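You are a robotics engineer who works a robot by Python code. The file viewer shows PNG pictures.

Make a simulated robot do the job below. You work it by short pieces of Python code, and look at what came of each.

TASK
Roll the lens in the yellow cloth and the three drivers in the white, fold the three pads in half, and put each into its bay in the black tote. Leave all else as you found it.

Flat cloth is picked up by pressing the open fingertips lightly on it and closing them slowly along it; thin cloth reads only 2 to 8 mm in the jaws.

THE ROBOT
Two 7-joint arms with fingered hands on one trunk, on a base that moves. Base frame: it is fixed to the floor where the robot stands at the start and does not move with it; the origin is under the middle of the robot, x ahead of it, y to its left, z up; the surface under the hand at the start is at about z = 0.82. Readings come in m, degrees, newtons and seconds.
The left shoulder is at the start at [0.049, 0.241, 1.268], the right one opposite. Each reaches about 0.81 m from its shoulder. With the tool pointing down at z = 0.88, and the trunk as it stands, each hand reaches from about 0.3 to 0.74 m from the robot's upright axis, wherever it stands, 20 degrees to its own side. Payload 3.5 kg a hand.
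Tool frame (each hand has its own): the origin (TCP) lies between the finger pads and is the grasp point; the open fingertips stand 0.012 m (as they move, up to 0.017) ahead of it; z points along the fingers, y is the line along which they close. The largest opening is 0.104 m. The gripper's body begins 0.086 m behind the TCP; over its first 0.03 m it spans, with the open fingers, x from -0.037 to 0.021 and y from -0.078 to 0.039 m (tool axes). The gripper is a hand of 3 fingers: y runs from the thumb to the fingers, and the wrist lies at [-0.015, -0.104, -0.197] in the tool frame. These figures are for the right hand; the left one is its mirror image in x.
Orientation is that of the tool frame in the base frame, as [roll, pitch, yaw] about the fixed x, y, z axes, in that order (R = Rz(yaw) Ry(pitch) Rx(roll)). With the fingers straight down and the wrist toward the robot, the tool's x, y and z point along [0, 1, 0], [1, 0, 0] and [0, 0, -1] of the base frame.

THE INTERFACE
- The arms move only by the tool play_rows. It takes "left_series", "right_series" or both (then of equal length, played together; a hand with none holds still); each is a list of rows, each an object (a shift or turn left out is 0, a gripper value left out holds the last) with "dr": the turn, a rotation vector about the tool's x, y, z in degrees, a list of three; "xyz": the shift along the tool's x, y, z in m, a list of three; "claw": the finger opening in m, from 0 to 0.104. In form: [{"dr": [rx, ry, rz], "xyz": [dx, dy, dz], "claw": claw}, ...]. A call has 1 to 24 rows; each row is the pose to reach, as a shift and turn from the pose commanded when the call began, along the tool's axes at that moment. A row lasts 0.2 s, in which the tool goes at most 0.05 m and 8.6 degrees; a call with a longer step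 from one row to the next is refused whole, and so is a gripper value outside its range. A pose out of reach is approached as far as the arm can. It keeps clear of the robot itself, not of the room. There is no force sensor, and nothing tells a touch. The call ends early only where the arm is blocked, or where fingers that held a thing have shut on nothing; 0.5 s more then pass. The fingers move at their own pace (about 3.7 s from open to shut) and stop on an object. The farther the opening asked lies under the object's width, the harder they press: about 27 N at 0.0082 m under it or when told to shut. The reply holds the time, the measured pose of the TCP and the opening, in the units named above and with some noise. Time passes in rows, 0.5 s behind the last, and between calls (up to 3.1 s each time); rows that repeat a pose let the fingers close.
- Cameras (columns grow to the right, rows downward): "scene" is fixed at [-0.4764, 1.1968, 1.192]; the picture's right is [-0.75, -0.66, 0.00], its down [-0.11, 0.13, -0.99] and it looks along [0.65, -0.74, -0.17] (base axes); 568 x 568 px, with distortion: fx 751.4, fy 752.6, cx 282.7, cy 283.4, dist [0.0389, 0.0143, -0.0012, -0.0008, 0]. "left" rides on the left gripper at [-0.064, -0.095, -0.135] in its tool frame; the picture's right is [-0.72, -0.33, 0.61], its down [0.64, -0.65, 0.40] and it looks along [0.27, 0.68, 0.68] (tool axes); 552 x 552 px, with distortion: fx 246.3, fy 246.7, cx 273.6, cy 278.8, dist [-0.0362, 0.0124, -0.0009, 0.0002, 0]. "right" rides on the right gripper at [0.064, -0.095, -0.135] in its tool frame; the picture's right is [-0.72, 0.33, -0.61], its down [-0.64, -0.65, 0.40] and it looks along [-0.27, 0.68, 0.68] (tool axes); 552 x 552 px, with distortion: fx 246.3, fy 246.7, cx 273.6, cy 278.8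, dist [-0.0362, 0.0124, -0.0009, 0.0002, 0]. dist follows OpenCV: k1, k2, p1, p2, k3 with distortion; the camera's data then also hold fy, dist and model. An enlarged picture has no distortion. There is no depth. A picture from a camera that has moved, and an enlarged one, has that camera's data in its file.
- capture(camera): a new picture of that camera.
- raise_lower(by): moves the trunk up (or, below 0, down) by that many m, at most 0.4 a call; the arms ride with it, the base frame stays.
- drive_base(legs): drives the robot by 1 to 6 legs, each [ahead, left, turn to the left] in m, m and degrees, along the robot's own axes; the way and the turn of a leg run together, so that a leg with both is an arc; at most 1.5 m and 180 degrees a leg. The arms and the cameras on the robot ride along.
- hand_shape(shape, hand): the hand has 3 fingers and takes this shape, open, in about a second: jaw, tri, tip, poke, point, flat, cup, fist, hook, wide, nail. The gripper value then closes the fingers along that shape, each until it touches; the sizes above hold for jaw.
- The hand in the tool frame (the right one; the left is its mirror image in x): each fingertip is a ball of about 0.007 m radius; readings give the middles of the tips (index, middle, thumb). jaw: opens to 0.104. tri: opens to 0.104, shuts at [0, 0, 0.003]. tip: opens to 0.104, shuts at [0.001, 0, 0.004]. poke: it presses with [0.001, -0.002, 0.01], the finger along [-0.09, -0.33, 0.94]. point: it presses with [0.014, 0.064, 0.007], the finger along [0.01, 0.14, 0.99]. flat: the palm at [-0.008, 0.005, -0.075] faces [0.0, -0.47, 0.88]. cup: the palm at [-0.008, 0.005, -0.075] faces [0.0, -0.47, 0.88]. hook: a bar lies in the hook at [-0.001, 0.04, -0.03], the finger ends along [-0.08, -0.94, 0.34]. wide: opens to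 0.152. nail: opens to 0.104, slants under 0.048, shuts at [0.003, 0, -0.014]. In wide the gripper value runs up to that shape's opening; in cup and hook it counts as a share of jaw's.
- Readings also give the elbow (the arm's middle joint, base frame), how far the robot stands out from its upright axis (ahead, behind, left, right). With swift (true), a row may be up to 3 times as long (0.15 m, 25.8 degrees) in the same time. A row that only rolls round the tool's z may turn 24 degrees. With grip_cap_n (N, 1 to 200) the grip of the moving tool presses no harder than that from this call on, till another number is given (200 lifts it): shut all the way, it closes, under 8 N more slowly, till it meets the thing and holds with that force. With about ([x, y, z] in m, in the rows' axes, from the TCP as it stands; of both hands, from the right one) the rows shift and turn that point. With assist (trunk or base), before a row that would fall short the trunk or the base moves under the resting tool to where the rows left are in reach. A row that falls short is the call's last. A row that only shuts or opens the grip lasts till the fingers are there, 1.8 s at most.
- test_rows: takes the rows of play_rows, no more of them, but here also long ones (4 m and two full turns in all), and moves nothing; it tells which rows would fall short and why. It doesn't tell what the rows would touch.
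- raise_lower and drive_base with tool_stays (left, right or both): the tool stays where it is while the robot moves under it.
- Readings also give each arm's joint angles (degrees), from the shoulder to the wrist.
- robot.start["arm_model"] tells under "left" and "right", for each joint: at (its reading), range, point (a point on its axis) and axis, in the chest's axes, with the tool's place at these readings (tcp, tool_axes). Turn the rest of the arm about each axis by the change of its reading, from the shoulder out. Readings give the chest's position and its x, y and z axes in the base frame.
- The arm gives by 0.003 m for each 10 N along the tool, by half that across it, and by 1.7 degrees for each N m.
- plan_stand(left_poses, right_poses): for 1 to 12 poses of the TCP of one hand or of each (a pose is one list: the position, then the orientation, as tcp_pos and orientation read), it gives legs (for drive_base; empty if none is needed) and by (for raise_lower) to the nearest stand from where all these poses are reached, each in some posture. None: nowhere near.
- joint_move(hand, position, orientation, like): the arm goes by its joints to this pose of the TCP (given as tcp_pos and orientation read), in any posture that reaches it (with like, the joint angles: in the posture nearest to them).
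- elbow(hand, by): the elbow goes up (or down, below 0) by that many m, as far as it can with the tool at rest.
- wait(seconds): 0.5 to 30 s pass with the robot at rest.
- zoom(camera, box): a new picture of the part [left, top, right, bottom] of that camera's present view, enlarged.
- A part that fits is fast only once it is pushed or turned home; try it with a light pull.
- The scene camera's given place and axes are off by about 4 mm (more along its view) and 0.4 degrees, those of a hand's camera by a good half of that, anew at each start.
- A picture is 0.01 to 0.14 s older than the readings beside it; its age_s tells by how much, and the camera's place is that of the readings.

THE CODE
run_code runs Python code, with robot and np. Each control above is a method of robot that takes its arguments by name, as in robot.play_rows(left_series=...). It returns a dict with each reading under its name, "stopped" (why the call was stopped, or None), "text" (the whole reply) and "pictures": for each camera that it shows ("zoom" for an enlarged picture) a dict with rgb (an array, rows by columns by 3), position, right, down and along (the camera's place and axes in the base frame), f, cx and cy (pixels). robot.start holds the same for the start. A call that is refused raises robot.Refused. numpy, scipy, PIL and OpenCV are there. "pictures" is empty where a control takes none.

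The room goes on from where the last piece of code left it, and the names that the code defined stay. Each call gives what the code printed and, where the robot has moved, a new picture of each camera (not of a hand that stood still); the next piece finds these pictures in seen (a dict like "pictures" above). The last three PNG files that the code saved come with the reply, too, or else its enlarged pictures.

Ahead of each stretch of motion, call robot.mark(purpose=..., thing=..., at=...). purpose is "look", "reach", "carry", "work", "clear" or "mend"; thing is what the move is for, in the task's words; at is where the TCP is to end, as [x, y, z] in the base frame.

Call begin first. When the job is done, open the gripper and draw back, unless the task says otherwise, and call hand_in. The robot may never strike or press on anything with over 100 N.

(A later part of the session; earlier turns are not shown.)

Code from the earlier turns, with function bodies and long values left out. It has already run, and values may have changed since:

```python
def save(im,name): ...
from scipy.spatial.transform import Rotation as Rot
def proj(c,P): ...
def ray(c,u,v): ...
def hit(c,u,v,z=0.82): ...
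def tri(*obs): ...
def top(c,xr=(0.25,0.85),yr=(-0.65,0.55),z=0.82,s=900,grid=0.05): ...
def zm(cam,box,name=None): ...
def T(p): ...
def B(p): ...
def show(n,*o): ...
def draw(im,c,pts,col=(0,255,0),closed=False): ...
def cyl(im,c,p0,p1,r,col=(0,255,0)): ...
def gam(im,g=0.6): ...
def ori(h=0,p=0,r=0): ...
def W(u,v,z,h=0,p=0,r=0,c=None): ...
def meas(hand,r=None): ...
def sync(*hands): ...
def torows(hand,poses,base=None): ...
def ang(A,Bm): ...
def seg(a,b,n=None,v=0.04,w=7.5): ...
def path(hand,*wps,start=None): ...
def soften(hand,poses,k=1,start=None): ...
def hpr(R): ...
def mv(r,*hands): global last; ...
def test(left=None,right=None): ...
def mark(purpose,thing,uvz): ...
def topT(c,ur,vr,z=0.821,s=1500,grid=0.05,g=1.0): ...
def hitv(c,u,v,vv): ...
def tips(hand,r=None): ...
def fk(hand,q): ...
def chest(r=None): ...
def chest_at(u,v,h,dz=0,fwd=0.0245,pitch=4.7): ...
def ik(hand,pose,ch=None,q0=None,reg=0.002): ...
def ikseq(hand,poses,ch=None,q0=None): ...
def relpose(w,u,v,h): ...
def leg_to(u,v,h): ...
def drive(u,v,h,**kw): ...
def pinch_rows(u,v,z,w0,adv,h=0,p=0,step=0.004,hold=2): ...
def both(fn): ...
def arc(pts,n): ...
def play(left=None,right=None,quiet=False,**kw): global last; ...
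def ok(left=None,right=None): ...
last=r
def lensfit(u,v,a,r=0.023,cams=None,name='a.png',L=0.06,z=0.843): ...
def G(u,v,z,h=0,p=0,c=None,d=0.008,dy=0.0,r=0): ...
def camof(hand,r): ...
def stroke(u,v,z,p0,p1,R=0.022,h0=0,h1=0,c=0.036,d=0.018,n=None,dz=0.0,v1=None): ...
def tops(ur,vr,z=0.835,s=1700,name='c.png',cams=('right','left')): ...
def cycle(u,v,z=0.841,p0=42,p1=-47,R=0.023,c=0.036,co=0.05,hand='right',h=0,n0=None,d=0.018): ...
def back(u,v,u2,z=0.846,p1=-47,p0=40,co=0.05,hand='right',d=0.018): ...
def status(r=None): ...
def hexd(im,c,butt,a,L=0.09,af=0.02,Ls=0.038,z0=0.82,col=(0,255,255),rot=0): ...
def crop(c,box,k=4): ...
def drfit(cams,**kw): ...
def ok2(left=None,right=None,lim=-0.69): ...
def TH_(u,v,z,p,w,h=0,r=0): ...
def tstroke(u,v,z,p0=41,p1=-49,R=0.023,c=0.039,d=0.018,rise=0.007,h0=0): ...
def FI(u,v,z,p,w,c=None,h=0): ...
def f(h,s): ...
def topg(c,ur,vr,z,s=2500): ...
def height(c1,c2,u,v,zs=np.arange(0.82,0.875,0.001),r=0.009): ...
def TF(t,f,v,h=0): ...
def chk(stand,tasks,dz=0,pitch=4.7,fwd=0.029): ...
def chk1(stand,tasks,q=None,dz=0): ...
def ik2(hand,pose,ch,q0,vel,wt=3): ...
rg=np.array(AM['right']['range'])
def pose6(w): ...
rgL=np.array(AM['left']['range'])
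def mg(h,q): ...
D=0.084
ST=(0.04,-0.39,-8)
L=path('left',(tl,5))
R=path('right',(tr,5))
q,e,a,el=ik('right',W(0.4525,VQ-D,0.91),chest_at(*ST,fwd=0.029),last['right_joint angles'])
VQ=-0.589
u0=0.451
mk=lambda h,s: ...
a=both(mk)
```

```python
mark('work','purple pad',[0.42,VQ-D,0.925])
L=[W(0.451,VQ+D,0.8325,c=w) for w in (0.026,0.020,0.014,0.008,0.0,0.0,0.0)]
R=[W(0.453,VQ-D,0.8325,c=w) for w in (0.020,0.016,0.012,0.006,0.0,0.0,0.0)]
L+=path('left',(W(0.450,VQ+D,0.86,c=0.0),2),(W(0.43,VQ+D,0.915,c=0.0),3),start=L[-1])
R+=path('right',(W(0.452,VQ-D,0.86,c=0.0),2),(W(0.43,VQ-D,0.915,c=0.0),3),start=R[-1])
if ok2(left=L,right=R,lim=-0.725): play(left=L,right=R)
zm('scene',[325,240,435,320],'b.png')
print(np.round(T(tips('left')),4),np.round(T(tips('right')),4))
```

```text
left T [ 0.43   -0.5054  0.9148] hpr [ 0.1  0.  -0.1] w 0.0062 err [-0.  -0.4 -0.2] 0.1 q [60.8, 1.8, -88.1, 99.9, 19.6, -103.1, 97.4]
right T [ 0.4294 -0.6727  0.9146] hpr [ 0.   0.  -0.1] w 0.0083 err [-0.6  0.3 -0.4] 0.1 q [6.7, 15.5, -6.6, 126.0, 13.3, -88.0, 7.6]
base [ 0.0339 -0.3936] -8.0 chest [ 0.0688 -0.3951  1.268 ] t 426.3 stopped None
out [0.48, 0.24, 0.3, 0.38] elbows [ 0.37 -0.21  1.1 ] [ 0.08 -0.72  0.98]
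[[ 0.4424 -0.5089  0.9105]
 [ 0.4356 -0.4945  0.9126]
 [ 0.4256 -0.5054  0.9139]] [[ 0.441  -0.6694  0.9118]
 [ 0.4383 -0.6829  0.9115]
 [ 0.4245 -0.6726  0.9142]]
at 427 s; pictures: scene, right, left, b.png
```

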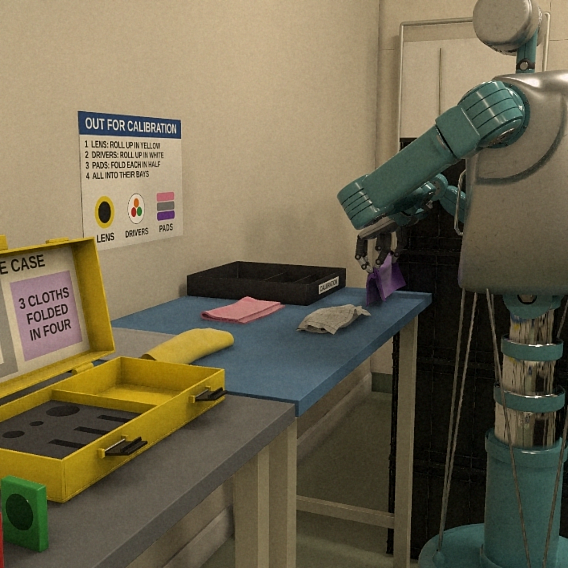

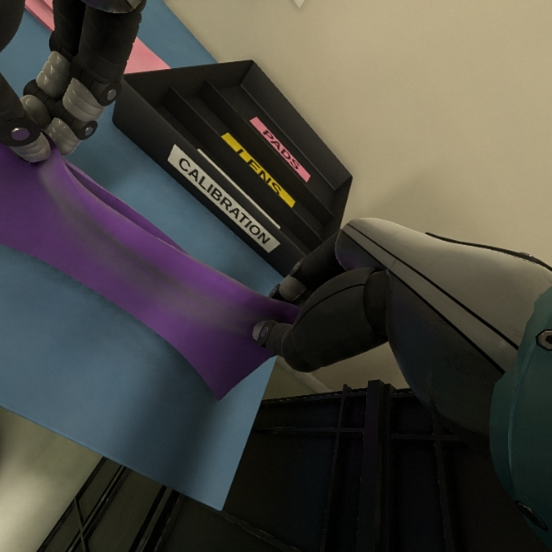

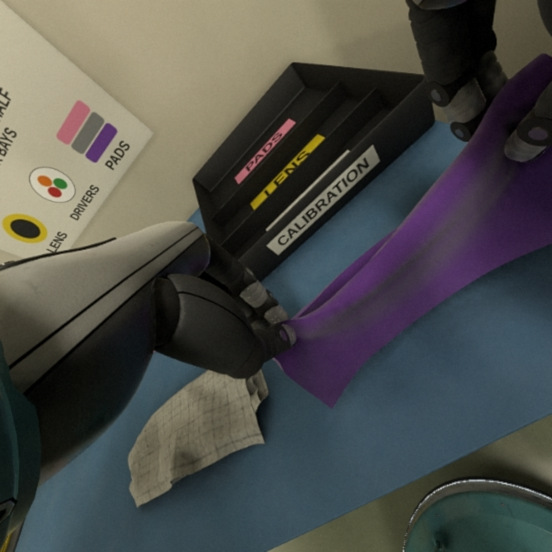

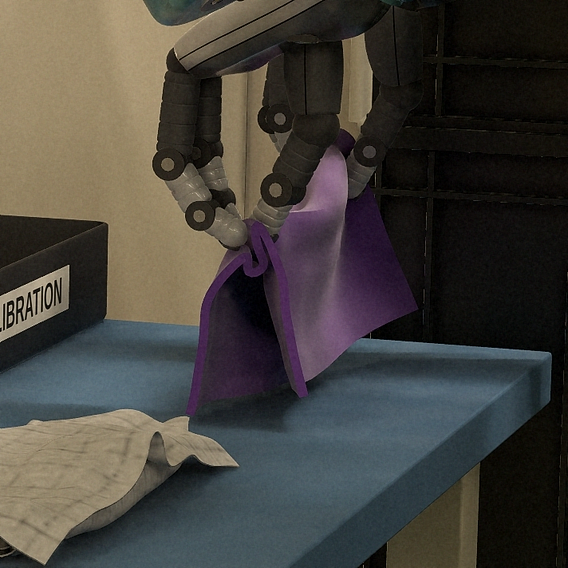

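```python
VQ=-0.565
mark('work','purple pad',[0.42,VQ-D,0.845])
A=arc([(0.43,0.915,0,-0.589),(0.47,0.922,12,-0.578),(0.497,0.914,22,-0.567),(0.482,0.893,25,VQ),(0.455,0.868,25,VQ),(0.432,0.851,24,VQ),(0.418,0.843,23,VQ)],14)
a=both(lambda h,s:[W(x[0],x[3]+s*D,x[1],p=x[2],c=0.0) for x in A])
if ok2(**a,lim=-0.725): play(**a)
zm('scene',[325,250,435,330],'b.png')
print(np.round(T(tips('left')),4),np.round(T(tips('right')),4))
```

```text
left T [ 0.4178 -0.4816  0.843 ] hpr [-0.2 23.3  0.1] w 0.005 err [-0.2 -0.6  0. ] 0.4 q [52.4, 1.0, -108.8, 94.8, -10.0, -104.3, 111.8]
right T [ 0.4184 -0.6487  0.843 ] hpr [-0.2 23.  -0.4] w 0.0043 err [0.4 0.3 0. ] 0.4 q [-16.3, 13.9, -9.6, 119.6, -1.5, -36.8, 12.0]
base [ 0.0339 -0.3936] -8.0 chest [ 0.0687 -0.3952  1.2683] t 432.3 stopped None
out [0.45, 0.24, 0.3, 0.37] elbows [ 0.33 -0.21  1.06] [-0.03 -0.69  0.98]
[[ 0.4294 -0.4843  0.8444]
 [ 0.4232 -0.4702  0.843 ]
 [ 0.4146 -0.4823  0.8406]] [[ 0.4291 -0.6458  0.8433]
 [ 0.4278 -0.661   0.8442]
 [ 0.4159 -0.6497  0.8413]]
at 433 s; pictures: scene, right, left, b.png
```

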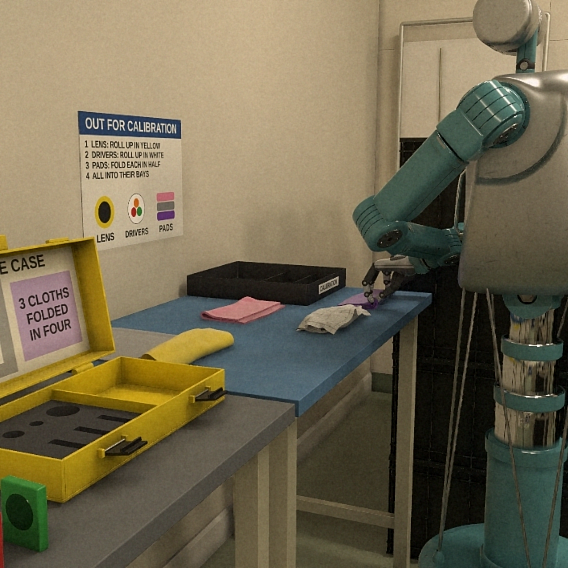

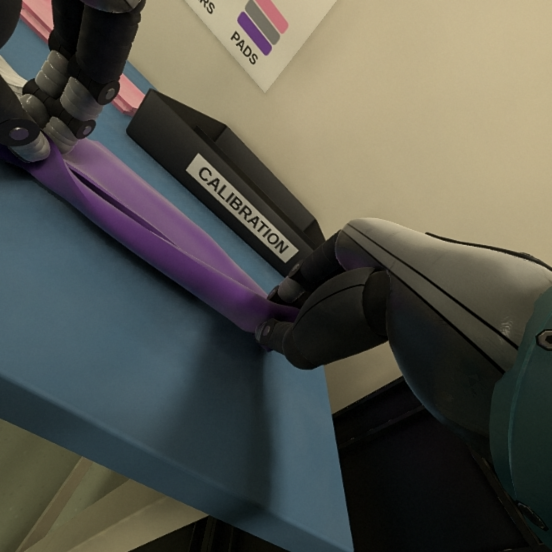

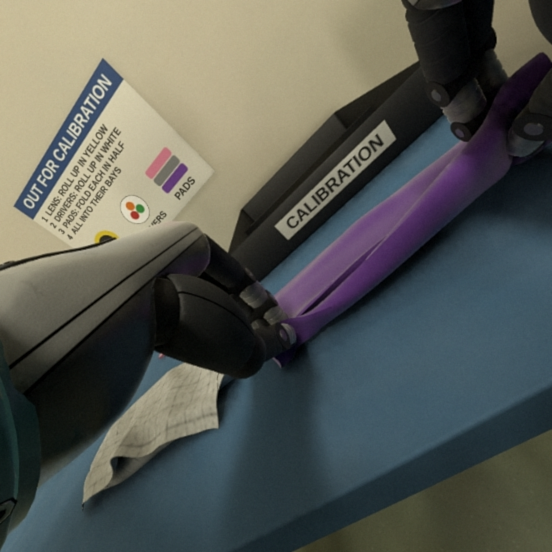

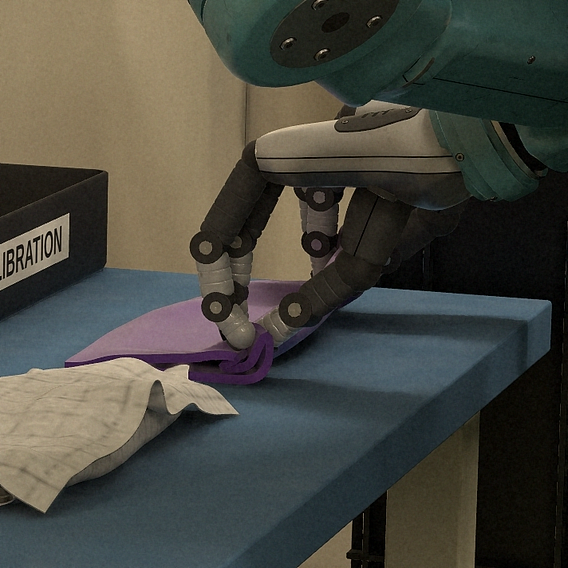

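```python
mark('clear','purple pad',[0.41,VQ-D,0.89])
a=both(lambda h,s:path(h,(FI(0.429,VQ+s*D,0.846,20,0.014,0.014),1),(FI(0.429,VQ+s*D,0.847,10,0.044,0.044),5),(FI(0.430,VQ+s*D,0.860,7,0.052,0.052),1),(W(0.41,VQ+s*D,0.888,p=2,c=0.056),2)))
if ok2(**a,lim=-0.725): play(**a)
zm('scene',[325,265,425,325],'b.png')
tops((0.32,0.58),(-0.72,-0.42),z=0.828,s=1800,name='c.png',cams=('left','right'))
```

```text
left T [ 0.4098 -0.4814  0.8878] hpr [-0.   2.  -0.1] w 0.054 err [-0.2 -0.4 -0.2] 0.1 q [57.1, 5.5, -92.7, 104.9, 13.9, -103.5, 101.2]
right T [ 0.4107 -0.6489  0.8869] hpr [-0.2  2.2 -0.1] w 0.055 err [ 0.7  0.1 -1.1] 0.3 q [-0.7, 15.9, -11.1, 127.5, 8.1, -79.6, 11.6]
base [ 0.0339 -0.3936] -8.0 chest [ 0.0685 -0.3951  1.2687] t 437.9 stopped None
out [0.47, 0.24, 0.3, 0.38] elbows [ 0.36 -0.19  1.08] [ 0.04 -0.71  0.97]
at 438 s; pictures: scene, right, left, b.png, c.png
```

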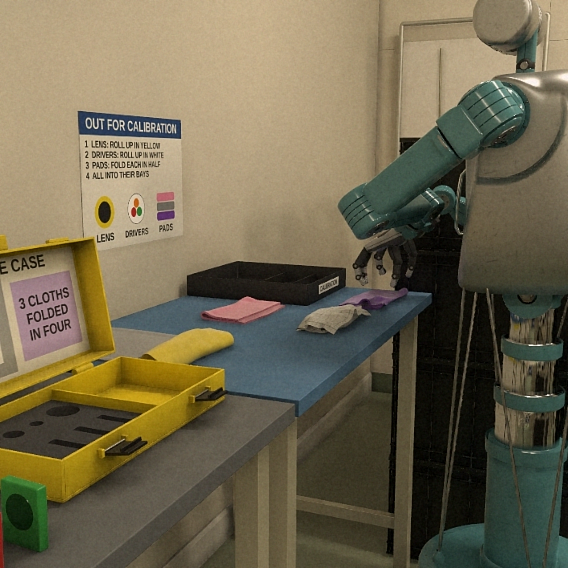

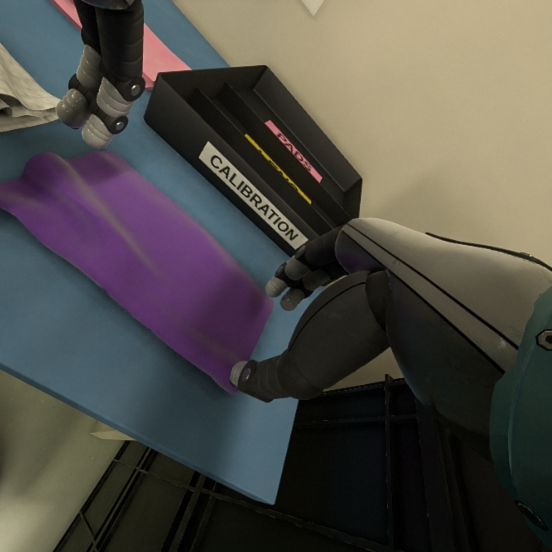

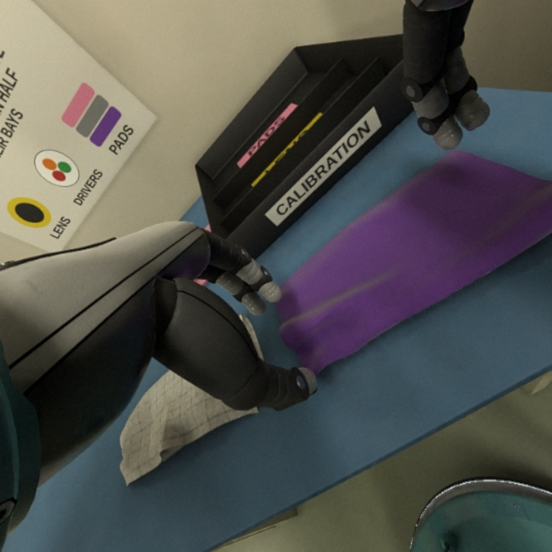

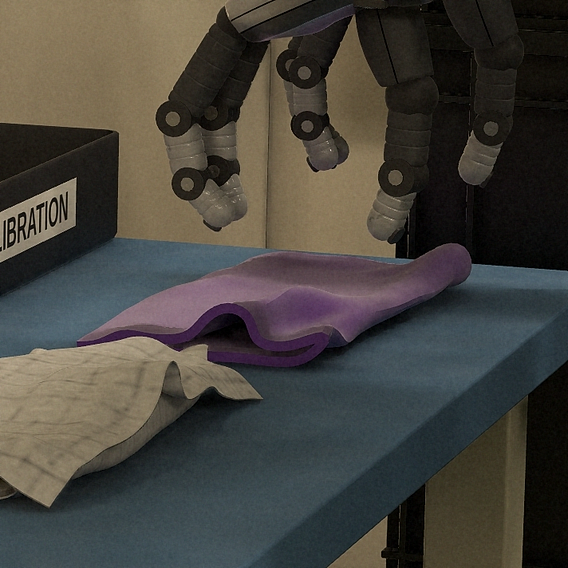

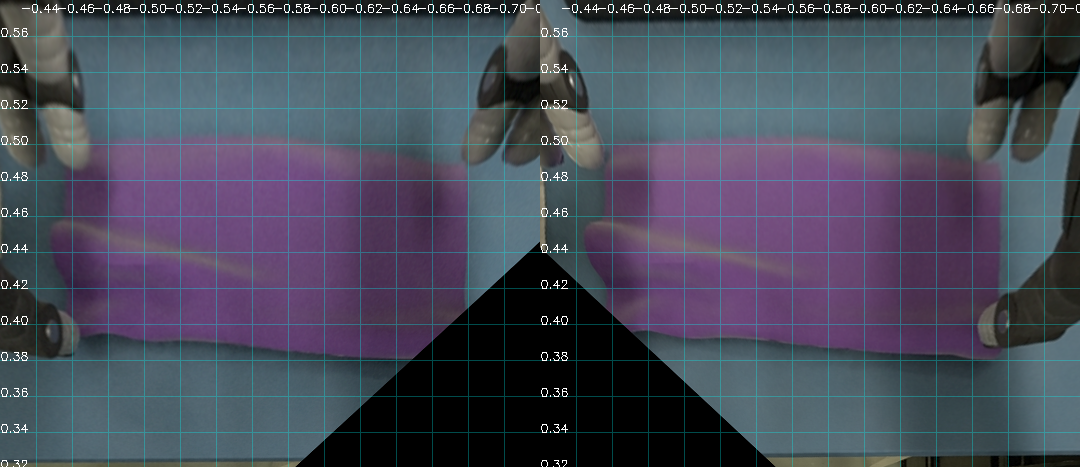

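```python
sc=robot.capture(camera='scene')['pictures']['scene']
print('case',T(hit(sc,225,370,0.87)),T(hit(sc,115,357,0.87)))
SL=(0.155,0.02,5); VG=0.084
chk(SL,[('grey',0.793,VG,0.832,0,D),('up',0.78,VG,0.93,0,D)])
mark('reach','grey pad',[0.78,VG-D,0.915])
tl=relpose(W(0.78,VG+D,0.915,c=0.076),*SL); tr=relpose(W(0.78,VG-D,0.915,c=0.076),*SL)
print(T(tl[0]),T(tr[0]))
L=path('left',(W(0.44,-0.465,0.918,p=1,c=0.066),1),(tl,6)); R=path('right',(W(0.44,-0.633,0.918,p=1,c=0.066),1),(tr,6))
if ok2(left=L,right=R,lim=-0.725):
    play(left=L,right=R,quiet=True)
    drive(*SL)
tops((0.64,0.95),(-0.08,0.26),z=0.826,s=1600,name='c.png',cams=('left','right'))
```

```text
case [0.4335 0.298  0.87  ] [0.6328 0.3003 0.87  ]
grey: l e0.000/0 el[0.45 0.29 1.13] bend40 m29 | r e0.000/0 el[ 0.44 -0.13  1.07] bend44 m13 | 
up: l e0.000/0 el[0.45 0.35 1.16] bend66 m40 | r e0.000/0 el[ 0.43 -0.14  1.06] bend68 m14 | 
[ 0.6762 -0.3899  0.915 ] [ 0.6384 -0.5536  0.915 ]
leg [0.11051856498644569, 0.4174456038158806, 13.0]
left T [0.7783 0.1648 0.9147] hpr [ 0.2  0.1 -0.2] w 0.0728 err [0. 0. 0.] 0.0 q [72.0, 17.2, -81.0, 66.0, 40.0, -57.8, 53.8]
right T [ 0.7793 -0.0025  0.9144] hpr [0.1 0.1 0. ] w 0.0742 err [0. 0. 0.] 0.0 q [49.6, 2.0, -38.4, 68.6, 4.2, -75.5, 40.7]
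base [0.159  0.0214] 4.7 chest [0.1877 0.0224 1.2681] t 442.8 stopped None
out [0.7, 0.24, 0.37, 0.31] elbows [0.46 0.35 1.16] [ 0.46 -0.19  1.07]
at 443 s; pictures: scene, right, left, c.png
```

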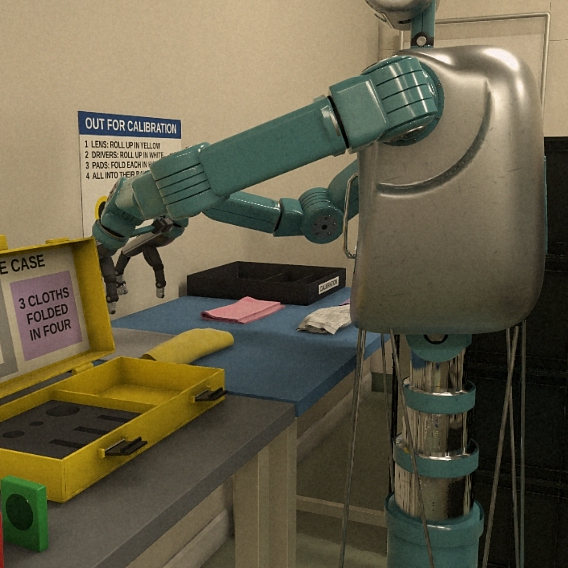

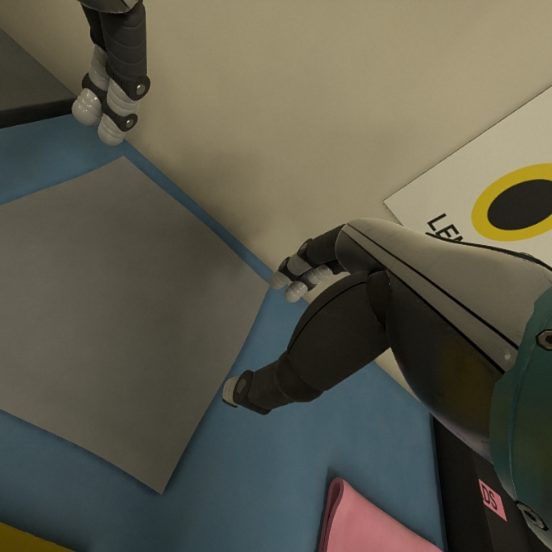

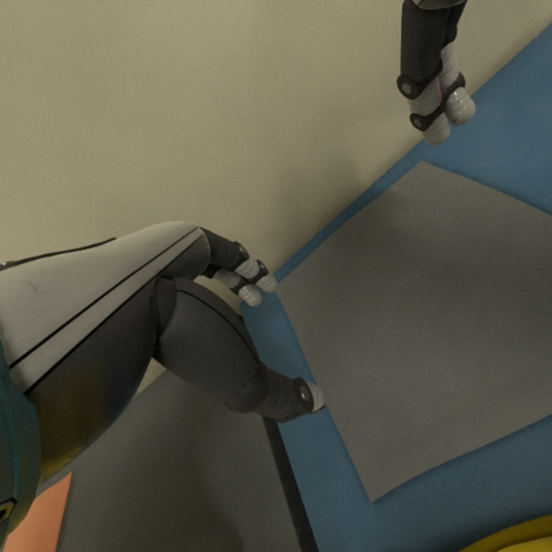

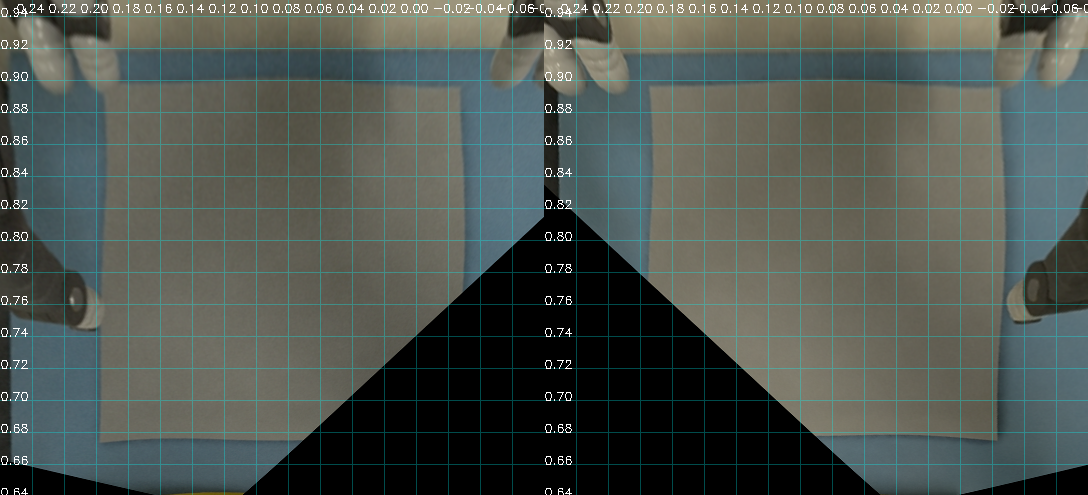

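```python
u0=0.786
mark('reach','grey pad',[u0,VG-D,0.8325])
mk=lambda h,s: path(h,(W(u0,VG+s*D,0.872,c=0.068),1),(W(u0,VG+s*D,0.845,c=0.068),1),(W(u0,VG+s*D,0.8323,p=-0.3,c=0.068),2))+[W(u0,VG+s*D,0.8323,p=-0.3,c=w) for w in np.linspace(0.063,0.028,8)]
a=both(mk)
if ok(**a): play(**a)
tops((0.66,0.92),(-0.08,0.24),z=0.826,s=1700,name='c.png',cams=('left','right'))
print(np.round(T(tips('left')),4),np.round(T(tips('right')),4))
```

```text
left T [0.7861 0.1679 0.8336] hpr [ 0.2  0.  -0.1] w 0.0217 err [ 0.1 -0.1  1.3] 0.4 q [65.5, 9.5, -81.3, 47.2, 37.4, -44.9, 49.6]
right T [ 0.7859 -0.0001  0.833 ] hpr [ 0.1 -0.4 -0.2] w 0.0216 err [-0.1 -0.1  0.7] 0.2 q [48.9, -2.0, -39.5, 50.2, 1.1, -59.3, 42.7]
base [0.1591 0.0218] 4.7 chest [0.1875 0.0222 1.2682] t 448.2 stopped None
out [0.7, 0.24, 0.33, 0.3] elbows [0.45 0.31 1.12] [ 0.45 -0.17  1.07]
[[0.8011 0.1611 0.8324]
 [0.8042 0.1791 0.8305]
 [0.7776 0.1667 0.8325]] [[ 0.7998  0.0055  0.8301]
 [ 0.805  -0.0117  0.83  ]
 [ 0.7744  0.0008  0.8323]]
at 448 s; pictures: scene, right, left, c.png
```

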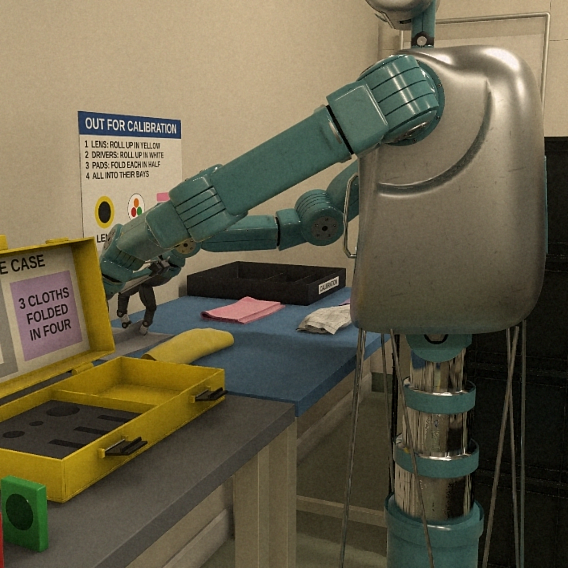

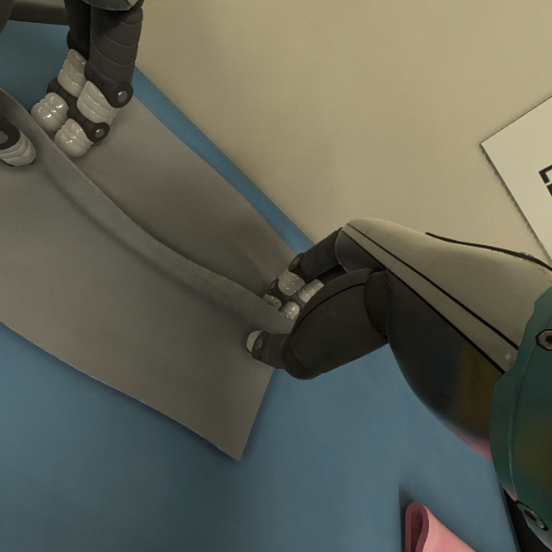

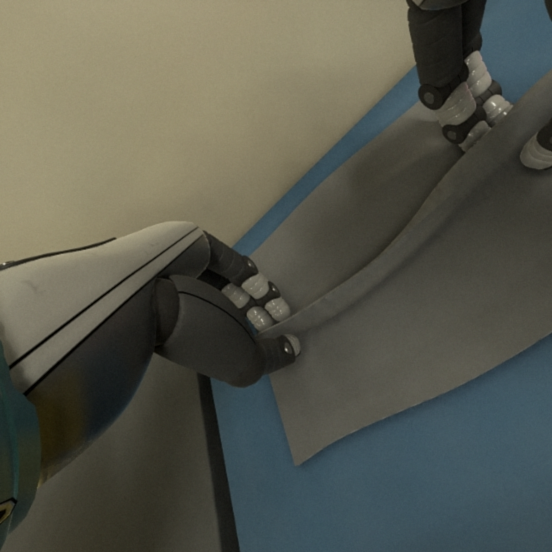

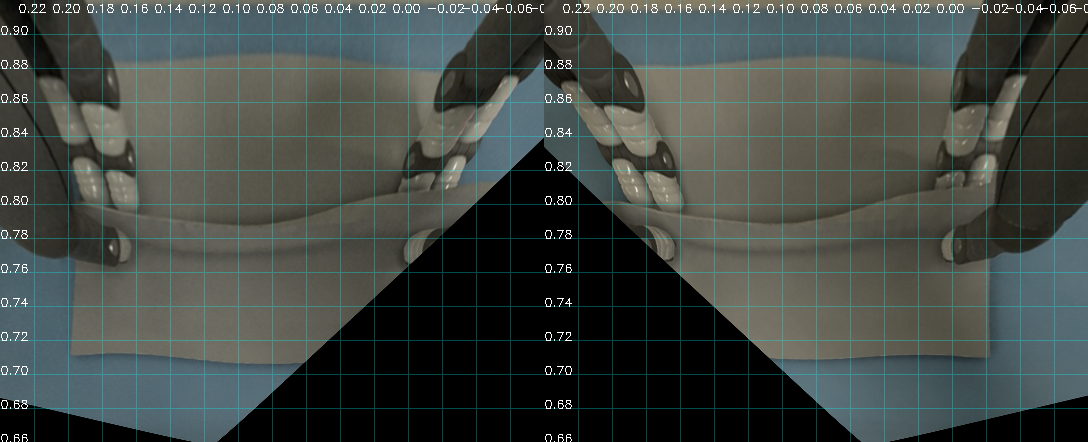

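```python
mark('work','grey pad',[0.77,VG-D,0.935])
def mk(h,s):
    ut=0.7745 if h=='left' else 0.7725
    r=[TH_(ut,VG+s*D,0.8298,p,w) for w,p in[(0.025,6),(0.031,6),(0.033,-1),(0.030,-2),(0.024,-2),(0.018,-2),(0.012,-2),(0.006,-2),(0.0,-2),(0.0,-2),(0.0,-2)]]
    return r+path(h,(W(0.78,VG+s*D,0.86,p=0,c=0.0),2),(W(0.775,VG+s*D,0.935,p=6,c=0.0),4),start=r[-1])
a=both(mk)
if ok(**a): play(**a)
zm('scene',[90,240,210,350],'b.png')
print(np.round(T(tips('left')),4),np.round(T(tips('right')),4))
```

```text
left T [0.7746 0.1677 0.9353] hpr [-0.1  5.9  0. ] w 0.0085 err [-0.4 -0.3  0.3] 0.1 q [72.0, 21.7, -81.8, 75.9, 33.0, -58.5, 60.8]
right T [0.7746 0.0003 0.9349] hpr [-0.1  5.8  0.2] w 0.0036 err [-0.4  0.3 -0.1] 0.3 q [49.4, 6.3, -44.7, 77.2, 3.6, -76.5, 47.6]
base [0.159  0.0218] 4.7 chest [0.1877 0.0223 1.2682] t 453.1 stopped None
out [0.68, 0.24, 0.4, 0.33] elbows [0.45 0.37 1.16] [ 0.46 -0.21  1.07]
[[0.7861 0.1652 0.934 ]
 [0.7847 0.179  0.9338]
 [0.7683 0.1675 0.9344]] [[ 0.7856  0.008   0.9314]
 [ 0.7814 -0.0103  0.9325]
 [ 0.7712  0.0013  0.9342]]
at 454 s; pictures: scene, right, left, b.png
```

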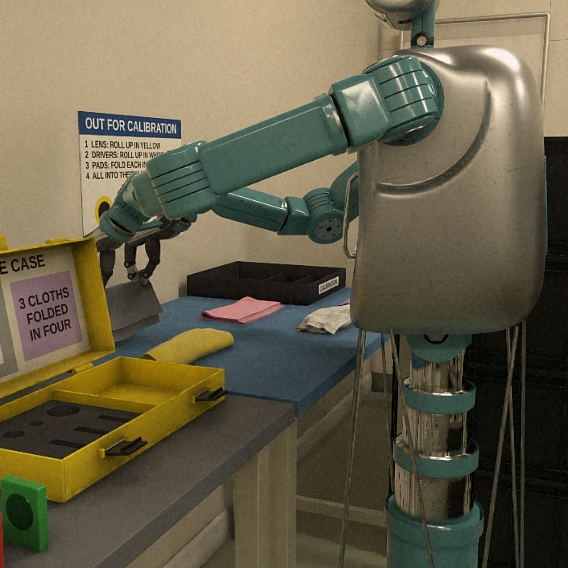

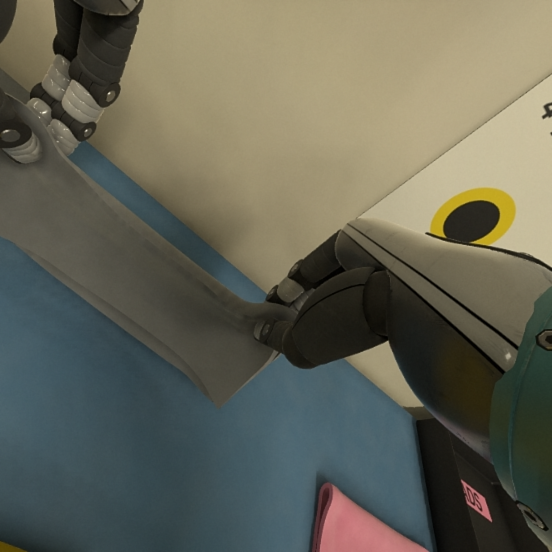

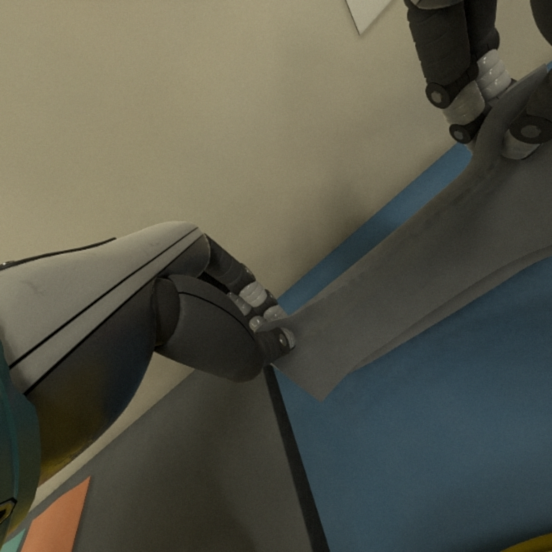

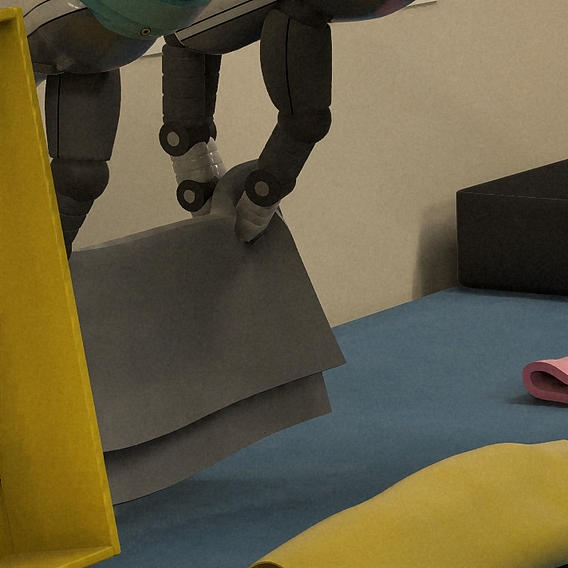

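```python
VB=-0.572
seqB=[('above',0.84,0.99,15),('in',0.865,0.915,22),('lay',0.83,0.85,22),('rel',0.805,0.85,10),('out',0.79,0.93,5)]
res=[]
for u in(0.17,0.195):
  for v in(-0.36,-0.39,-0.42,-0.45):
    for hd in(-5,-10,-15,-20):
        ch=chest_at(u,v,hd,fwd=0.029); ql=last['left_joint angles']; qr=last['right_joint angles']; em=0; ml=99; mr=99; ev=0; bl=199
        for n,uu,z,p in seqB:
            ql,e,a_,el=ik('left',W(uu,VB+D,z,p=p),ch,ql); qr,e2,a2,er=ik('right',W(uu,VB-D,z,p=p),ch,qr)
            em=max(em,e,e2); ml=min(ml,np.minimum(ql-rgL[:,0],rgL[:,1]-ql).min()); mr=min(mr,np.minimum(qr-rg[:,0],rg[:,1]-qr).min()); ev=min(ev,er[1]); bl=min(bl,ql[3],qr[3])
        res.append((u,v,hd,round(em,3),int(ml),int(mr),round(ev,2),int(bl)))
for r in res:
    if r[3]<0.004: print(r)
```

```text
(0.17, -0.36, -15, np.float64(0.0), 14, 14, np.float64(-0.7), 16)
(0.17, -0.39, -10, np.float64(0.0), 12, 31, np.float64(-0.74), 29)
(0.17, -0.39, -15, np.float64(0.0), 24, 20, np.float64(-0.72), 23)
(0.17, -0.42, -5, np.float64(0.0), 9, 36, np.float64(-0.77), 25)
(0.17, -0.42, -10, np.float64(0.0), 22, 28, np.float64(-0.75), 43)
(0.17, -0.42, -15, np.float64(0.0), 31, 17, np.float64(-0.73), 25)
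(0.17, -0.45, -5, np.float64(0.0), 19, 33, np.float64(-0.78), 40)
(0.17, -0.45, -10, np.float64(0.0), 29, 25, np.float64(-0.77), 44)
(0.17, -0.45, -15, np.float64(0.0), 37, 14, np.float64(-0.75), 24)
(0.195, -0.36, -10, np.float64(0.0), 8, 38, np.float64(-0.74), 28)
(0.195, -0.36, -15, np.float64(0.0), 20, 30, np.float64(-0.72), 44)
(0.195, -0.36, -20, np.float64(0.0), 29, 18, np.float64(-0.7), 24)
(0.195, -0.39, -5, np.float64(0.0), 7, 42, np.float64(-0.77), 28)
(0.195, -0.39, -10, np.float64(0.0), 18, 35, np.float64(-0.75), 44)
(0.195, -0.39, -15, np.float64(0.0), 27, 27, np.float64(-0.74), 45)
(0.195, -0.39, -20, np.float64(0.0), 33, 17, np.float64(-0.72), 28)
(0.195, -0.42, -5, np.float64(0.0), 16, 40, np.float64(-0.78), 43)
(0.195, -0.42, -10, np.float64(0.0), 25, 33, np.float64(-0.77), 54)
(0.195, -0.42, -15, np.float64(0.0), 34, 25, np.float64(-0.75), 46)
(0.195, -0.42, -20, np.float64(0.0), 33, 15, np.float64(-0.73), 29)
(0.195, -0.45, -5, np.float64(0.0), 24, 37, np.float64(-0.79), 52)
(0.195, -0.45, -10, np.float64(0.0), 32, 30, np.float64(-0.78), 57)
(0.195, -0.45, -15, np.float64(0.0), 36, 22, np.float64(-0.77), 46)
(0.195, -0.45, -20, np.float64(0.0), 33, 12, np.float64(-0.75), 29)
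at 454 s; pictures: none, as the robot has not moved
```

```python
status()
```

```text
left T [0.7746 0.1677 0.9353] hpr [-0.1  5.9  0. ] w 0.0085 err [-0.4 -0.3  0.3] 0.1 q [72.0, 21.7, -81.8, 75.9, 33.0, -58.5, 60.8]
right T [0.7746 0.0003 0.9349] hpr [-0.1  5.8  0.2] w 0.0036 err [-0.4  0.3 -0.1] 0.3 q [49.4, 6.3, -44.7, 77.2, 3.6, -76.5, 47.6]
base [0.159  0.0218] 4.7 chest [0.1877 0.0223 1.2682] t 453.1 stopped None
out [0.68, 0.24, 0.4, 0.33] elbows [0.45 0.37 1.16] [ 0.46 -0.21  1.07]
at 454 s; pictures: none, as the robot has not moved
```

```python
c=robot.capture(camera='scene')['pictures']['scene']; save(c['rgb'],'a.png')
save(np.hstack([robot.capture(camera=k)['pictures'][k]['rgb'] for k in('left','right')]),'b.png')
zm('scene',[150,200,450,400],'c.png')
```

```text
at 454 s; pictures: a.png, b.png, c.png
```

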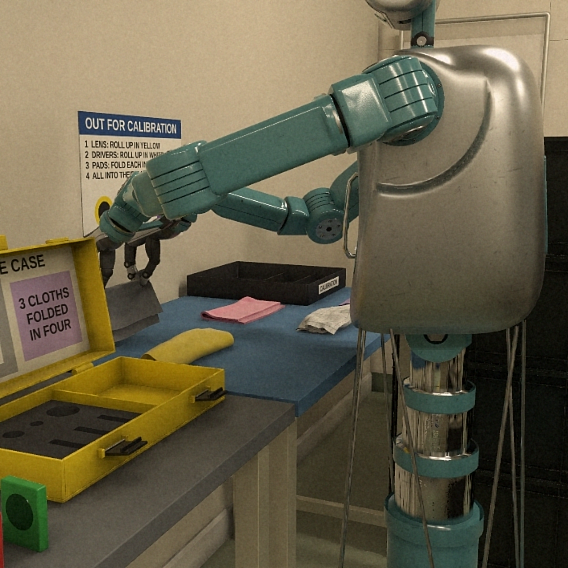

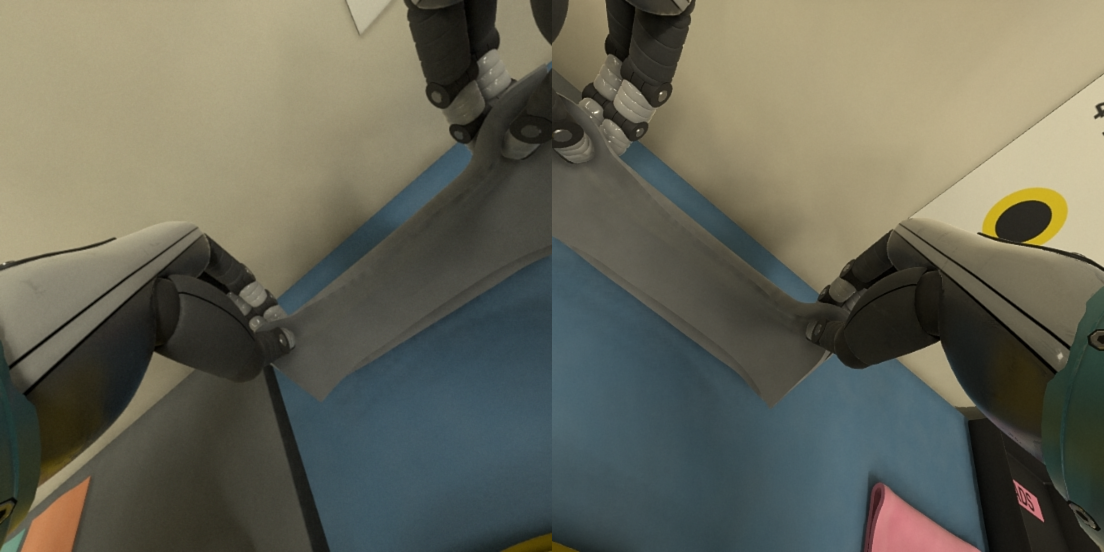

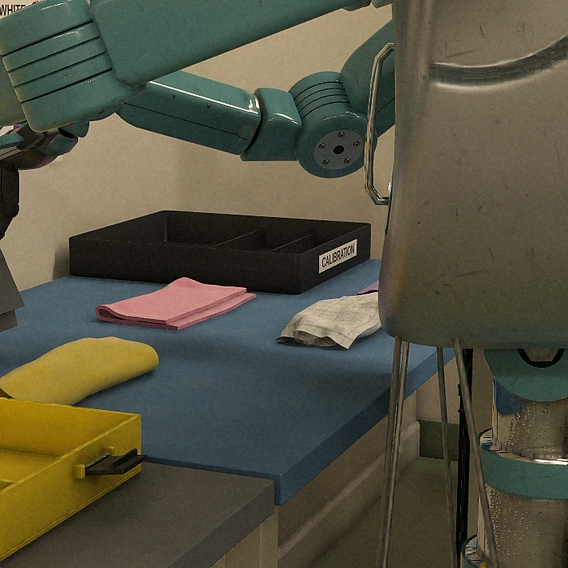

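```python
for st in [(0.195,-0.36,-18),(0.19,-0.34,-18),(0.19,-0.36,-12),(0.19,-0.38,-8)]:
    print(st)
    chk(st,[('drive',0.79,VB,0.995,8,D),('above',0.84,VB,0.99,15,D),('in',0.865,VB,0.915,22,D),('lay',0.83,VB,0.85,22,D),('rel',0.80,VB,0.845,10,D)])
```

```text
(0.195, -0.36, -18)
drive: l e0.000/0 el[ 0.6  -0.2   1.18] bend80 m28 | r e0.000/0 el[ 0.39 -0.73  1.11] bend71 m35 | 
above: l e0.000/0 el[ 0.6  -0.21  1.18] bend70 m34 | r e0.000/0 el[ 0.41 -0.7   1.12] bend57 m30 | 
in: l e0.000/0 el[ 0.58 -0.23  1.14] bend55 m28 | r e0.000/0 el[ 0.42 -0.67  1.12] bend34 m24 | 
lay: l e0.000/0 el[ 0.56 -0.24  1.11] bend51 m26 | r e0.000/0 el[ 0.39 -0.67  1.08] bend38 m26 | 
rel: l e0.000/0 el[ 0.56 -0.23  1.11] bend57 m28 | r e0.000/0 el[ 0.39 -0.68  1.08] bend45 m28 | 
(0.19, -0.34, -18)
drive: l e0.000/0 el[ 0.59 -0.2   1.18] bend73 m30 | r e0.000/0 el[ 0.39 -0.71  1.11] bend68 m36 | 
above: l e0.000/0 el[ 0.59 -0.21  1.18] bend63 m29 | r e0.000/0 el[ 0.41 -0.69  1.13] bend53 m31 | 
in: l e0.000/0 el[ 0.56 -0.24  1.14] bend45 m22 | r e0.000/0 el[ 0.43 -0.65  1.13] bend25 m23 | 
lay: l e0.000/0 el[ 0.54 -0.25  1.11] bend41 m20 | r e0.000/0 el[ 0.4  -0.65  1.09] bend31 m25 | 
rel: l e0.000/0 el[ 0.55 -0.24  1.12] bend49 m23 | r e0.000/0 el[ 0.39 -0.67  1.09] bend40 m28 | 
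(0.19, -0.36, -12)
drive: l e0.000/0 el[ 0.57 -0.21  1.18] bend69 m26 | r e0.000/0 el[ 0.4  -0.74  1.1 ] bend79 m43 | 
above: l e0.000/0 el[ 0.56 -0.22  1.18] bend58 m23 | r e0.000/0 el[ 0.42 -0.72  1.11] bend66 m39 | 
in: l e0.000/0 el[ 0.54 -0.26  1.15] bend37 m15 | r e0.000/0 el[ 0.42 -0.69  1.09] bend49 m34 | 
lay: l e0.000/0 el[ 0.51 -0.27  1.12] bend33 m13 | r e0.000/0 el[ 0.39 -0.69  1.06] bend50 m34 | 
rel: l e0.000/0 el[ 0.53 -0.25  1.12] bend42 m16 | r e0.000/0 el[ 0.39 -0.7   1.06] bend56 m37 | 
(0.19, -0.38, -8)
drive: l e0.000/0 el[ 0.55 -0.21  1.18] bend68 m24 | r e0.000/0 el[ 0.41 -0.76  1.09] bend85 m45 | 
above: l e0.000/0 el[ 0.55 -0.23  1.18] bend56 m20 | r e0.000/0 el[ 0.42 -0.74  1.1 ] bend74 m43 | 
in: l e0.000/0 el[ 0.52 -0.27  1.15] bend33 m12 | r e0.000/0 el[ 0.42 -0.72  1.08] bend58 m38 | 
lay: l e0.000/0 el[ 0.5  -0.28  1.12] bend30 m10 | r e0.000/0 el[ 0.39 -0.71  1.04] bend59 m38 | 
rel: l e0.000/0 el[ 0.51 -0.26  1.12] bend40 m14 | r e0.000/0 el[ 0.39 -0.73  1.05] bend64 m41 |
at 454 s; pictures: none, as the robot has not moved
```

```python
ST=(0.195,-0.35,-18)
mark('carry','grey pad',[0.82,VB,1.005])
P=both(lambda h,s: path(h,(relpose(W(0.815,VB+s*D,1.005,p=12),*ST),5)))
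if ok(**P): play(**P)
e=last['right_elbow']; b=last['robot x, y, heading']
def elbow_at(st):
    e=np.array(last['right_elbow']); b=last['robot x, y, heading']
    l=Rot.from_euler('z',-b[2],degrees=True).apply(e-np.array([b[0],b[1],0]))
    return np.round(np.array([st[0],st[1],0])+Rot.from_euler('z',st[2],degrees=True).apply(l),3)
print(elbow_at(ST))
```

```text
left T [0.7836 0.1329 1.005 ] hpr [22.9 11.9  0.2] w 0.0084 err [-0.6 -0.9  0. ] 0.3 q [77.1, 9.4, -80.1, 73.4, 23.0, -83.6, 82.3]
right T [ 0.8488 -0.0212  1.0062] hpr [22.7 12.   0.3] w 0.0031 err [-0.3 -0.   1.2] 0.3 q [61.6, 12.8, -42.2, 66.3, 30.2, -58.6, 16.4]
base [0.159  0.0217] 4.7 chest [0.1877 0.022  1.2675] t 455.9 stopped None
out [0.73, 0.24, 0.33, 0.36] elbows [0.47 0.31 1.18] [ 0.49 -0.24  1.12]
[ 0.403 -0.721  1.12 ]
at 456 s; pictures: scene, right, left
```

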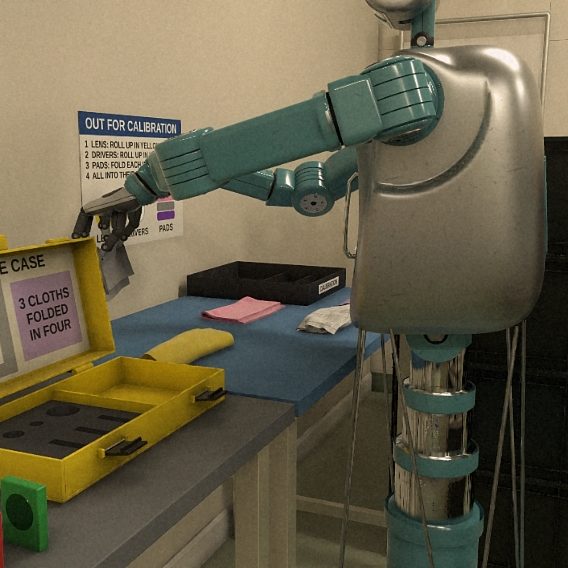

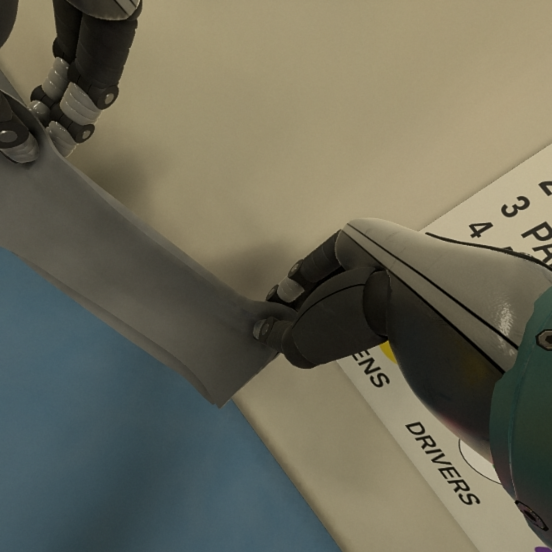

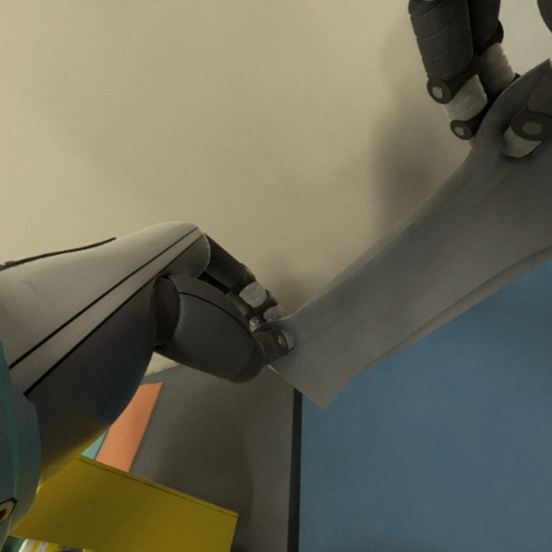

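```python
mv(robot.elbow(hand='right',by=-0.05))
print(elbow_at(ST))
if elbow_at(ST)[1]>-0.70:
    drive(*ST); sync('left','right')
```

```text
left T [0.784  0.133  1.0057] hpr [22.8 11.9  0.2] w 0.0084 err [0. 0. 0.] 0.0 q [77.1, 9.4, -80.1, 73.5, 23.0, -83.6, 82.3]
right T [ 0.8485 -0.0215  1.0052] hpr [22.7 11.9  0.1] w 0.0031 err [0. 0. 0.] 0.0 q [54.9, 2.4, -21.3, 66.4, 17.3, -64.0, 2.5]
base [0.1591 0.0218] 4.7 chest [0.188  0.0222 1.2679] t 458.6 stopped None
out [0.73, 0.24, 0.33, 0.31] elbows [0.47 0.31 1.18] [ 0.48 -0.2   1.09]
[ 0.404 -0.673  1.093]
leg [0.07920793094910229, -0.3675379785589175, -22.7]
left T [ 0.8176 -0.4845  1.0051] hpr [-0.  11.8  0.3] w 0.0083 err [0. 0. 0.] 0.0 q [77.1, 9.4, -80.1, 73.3, 23.0, -83.5, 82.2]
right T [ 0.8168 -0.6518  1.0051] hpr [-0.1 12.   0.1] w 0.0029 err [0. 0. 0.] 0.0 q [54.9, 2.5, -21.5, 66.4, 17.5, -63.9, 2.6]
base [ 0.1963 -0.3436] -17.7 chest [ 0.2252 -0.3544  1.2679] t 461.6 stopped None
out [0.73, 0.24, 0.33, 0.31] elbows [ 0.6  -0.2   1.18] [ 0.41 -0.67  1.09]
at 462 s; pictures: scene, right, left
```

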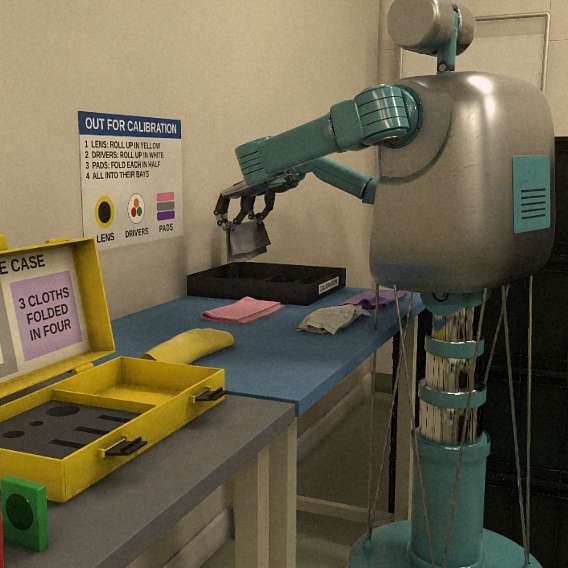

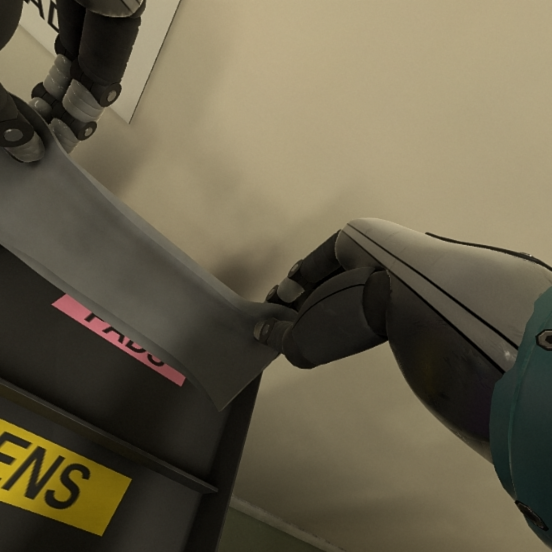

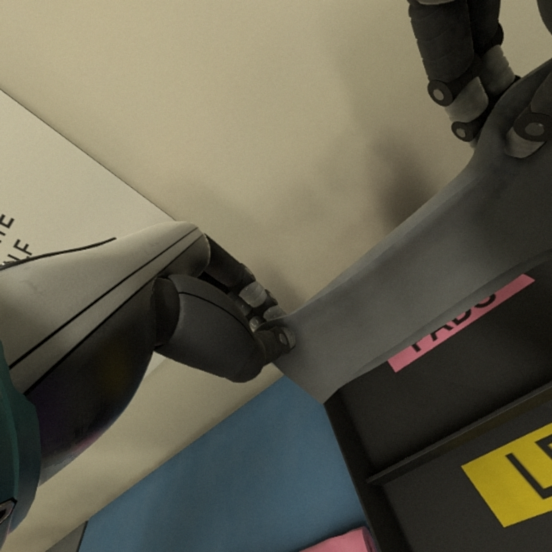

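```python
tops((0.66,0.96),(-0.78,-0.40),z=0.824,s=1500,name='a.png')
tops((0.66,0.96),(-0.78,-0.40),z=0.876,s=1500,name='b.png')
zm('scene',[180,190,350,315],'c.png')
```

```text
at 463 s; pictures: a.png, b.png, c.png
```

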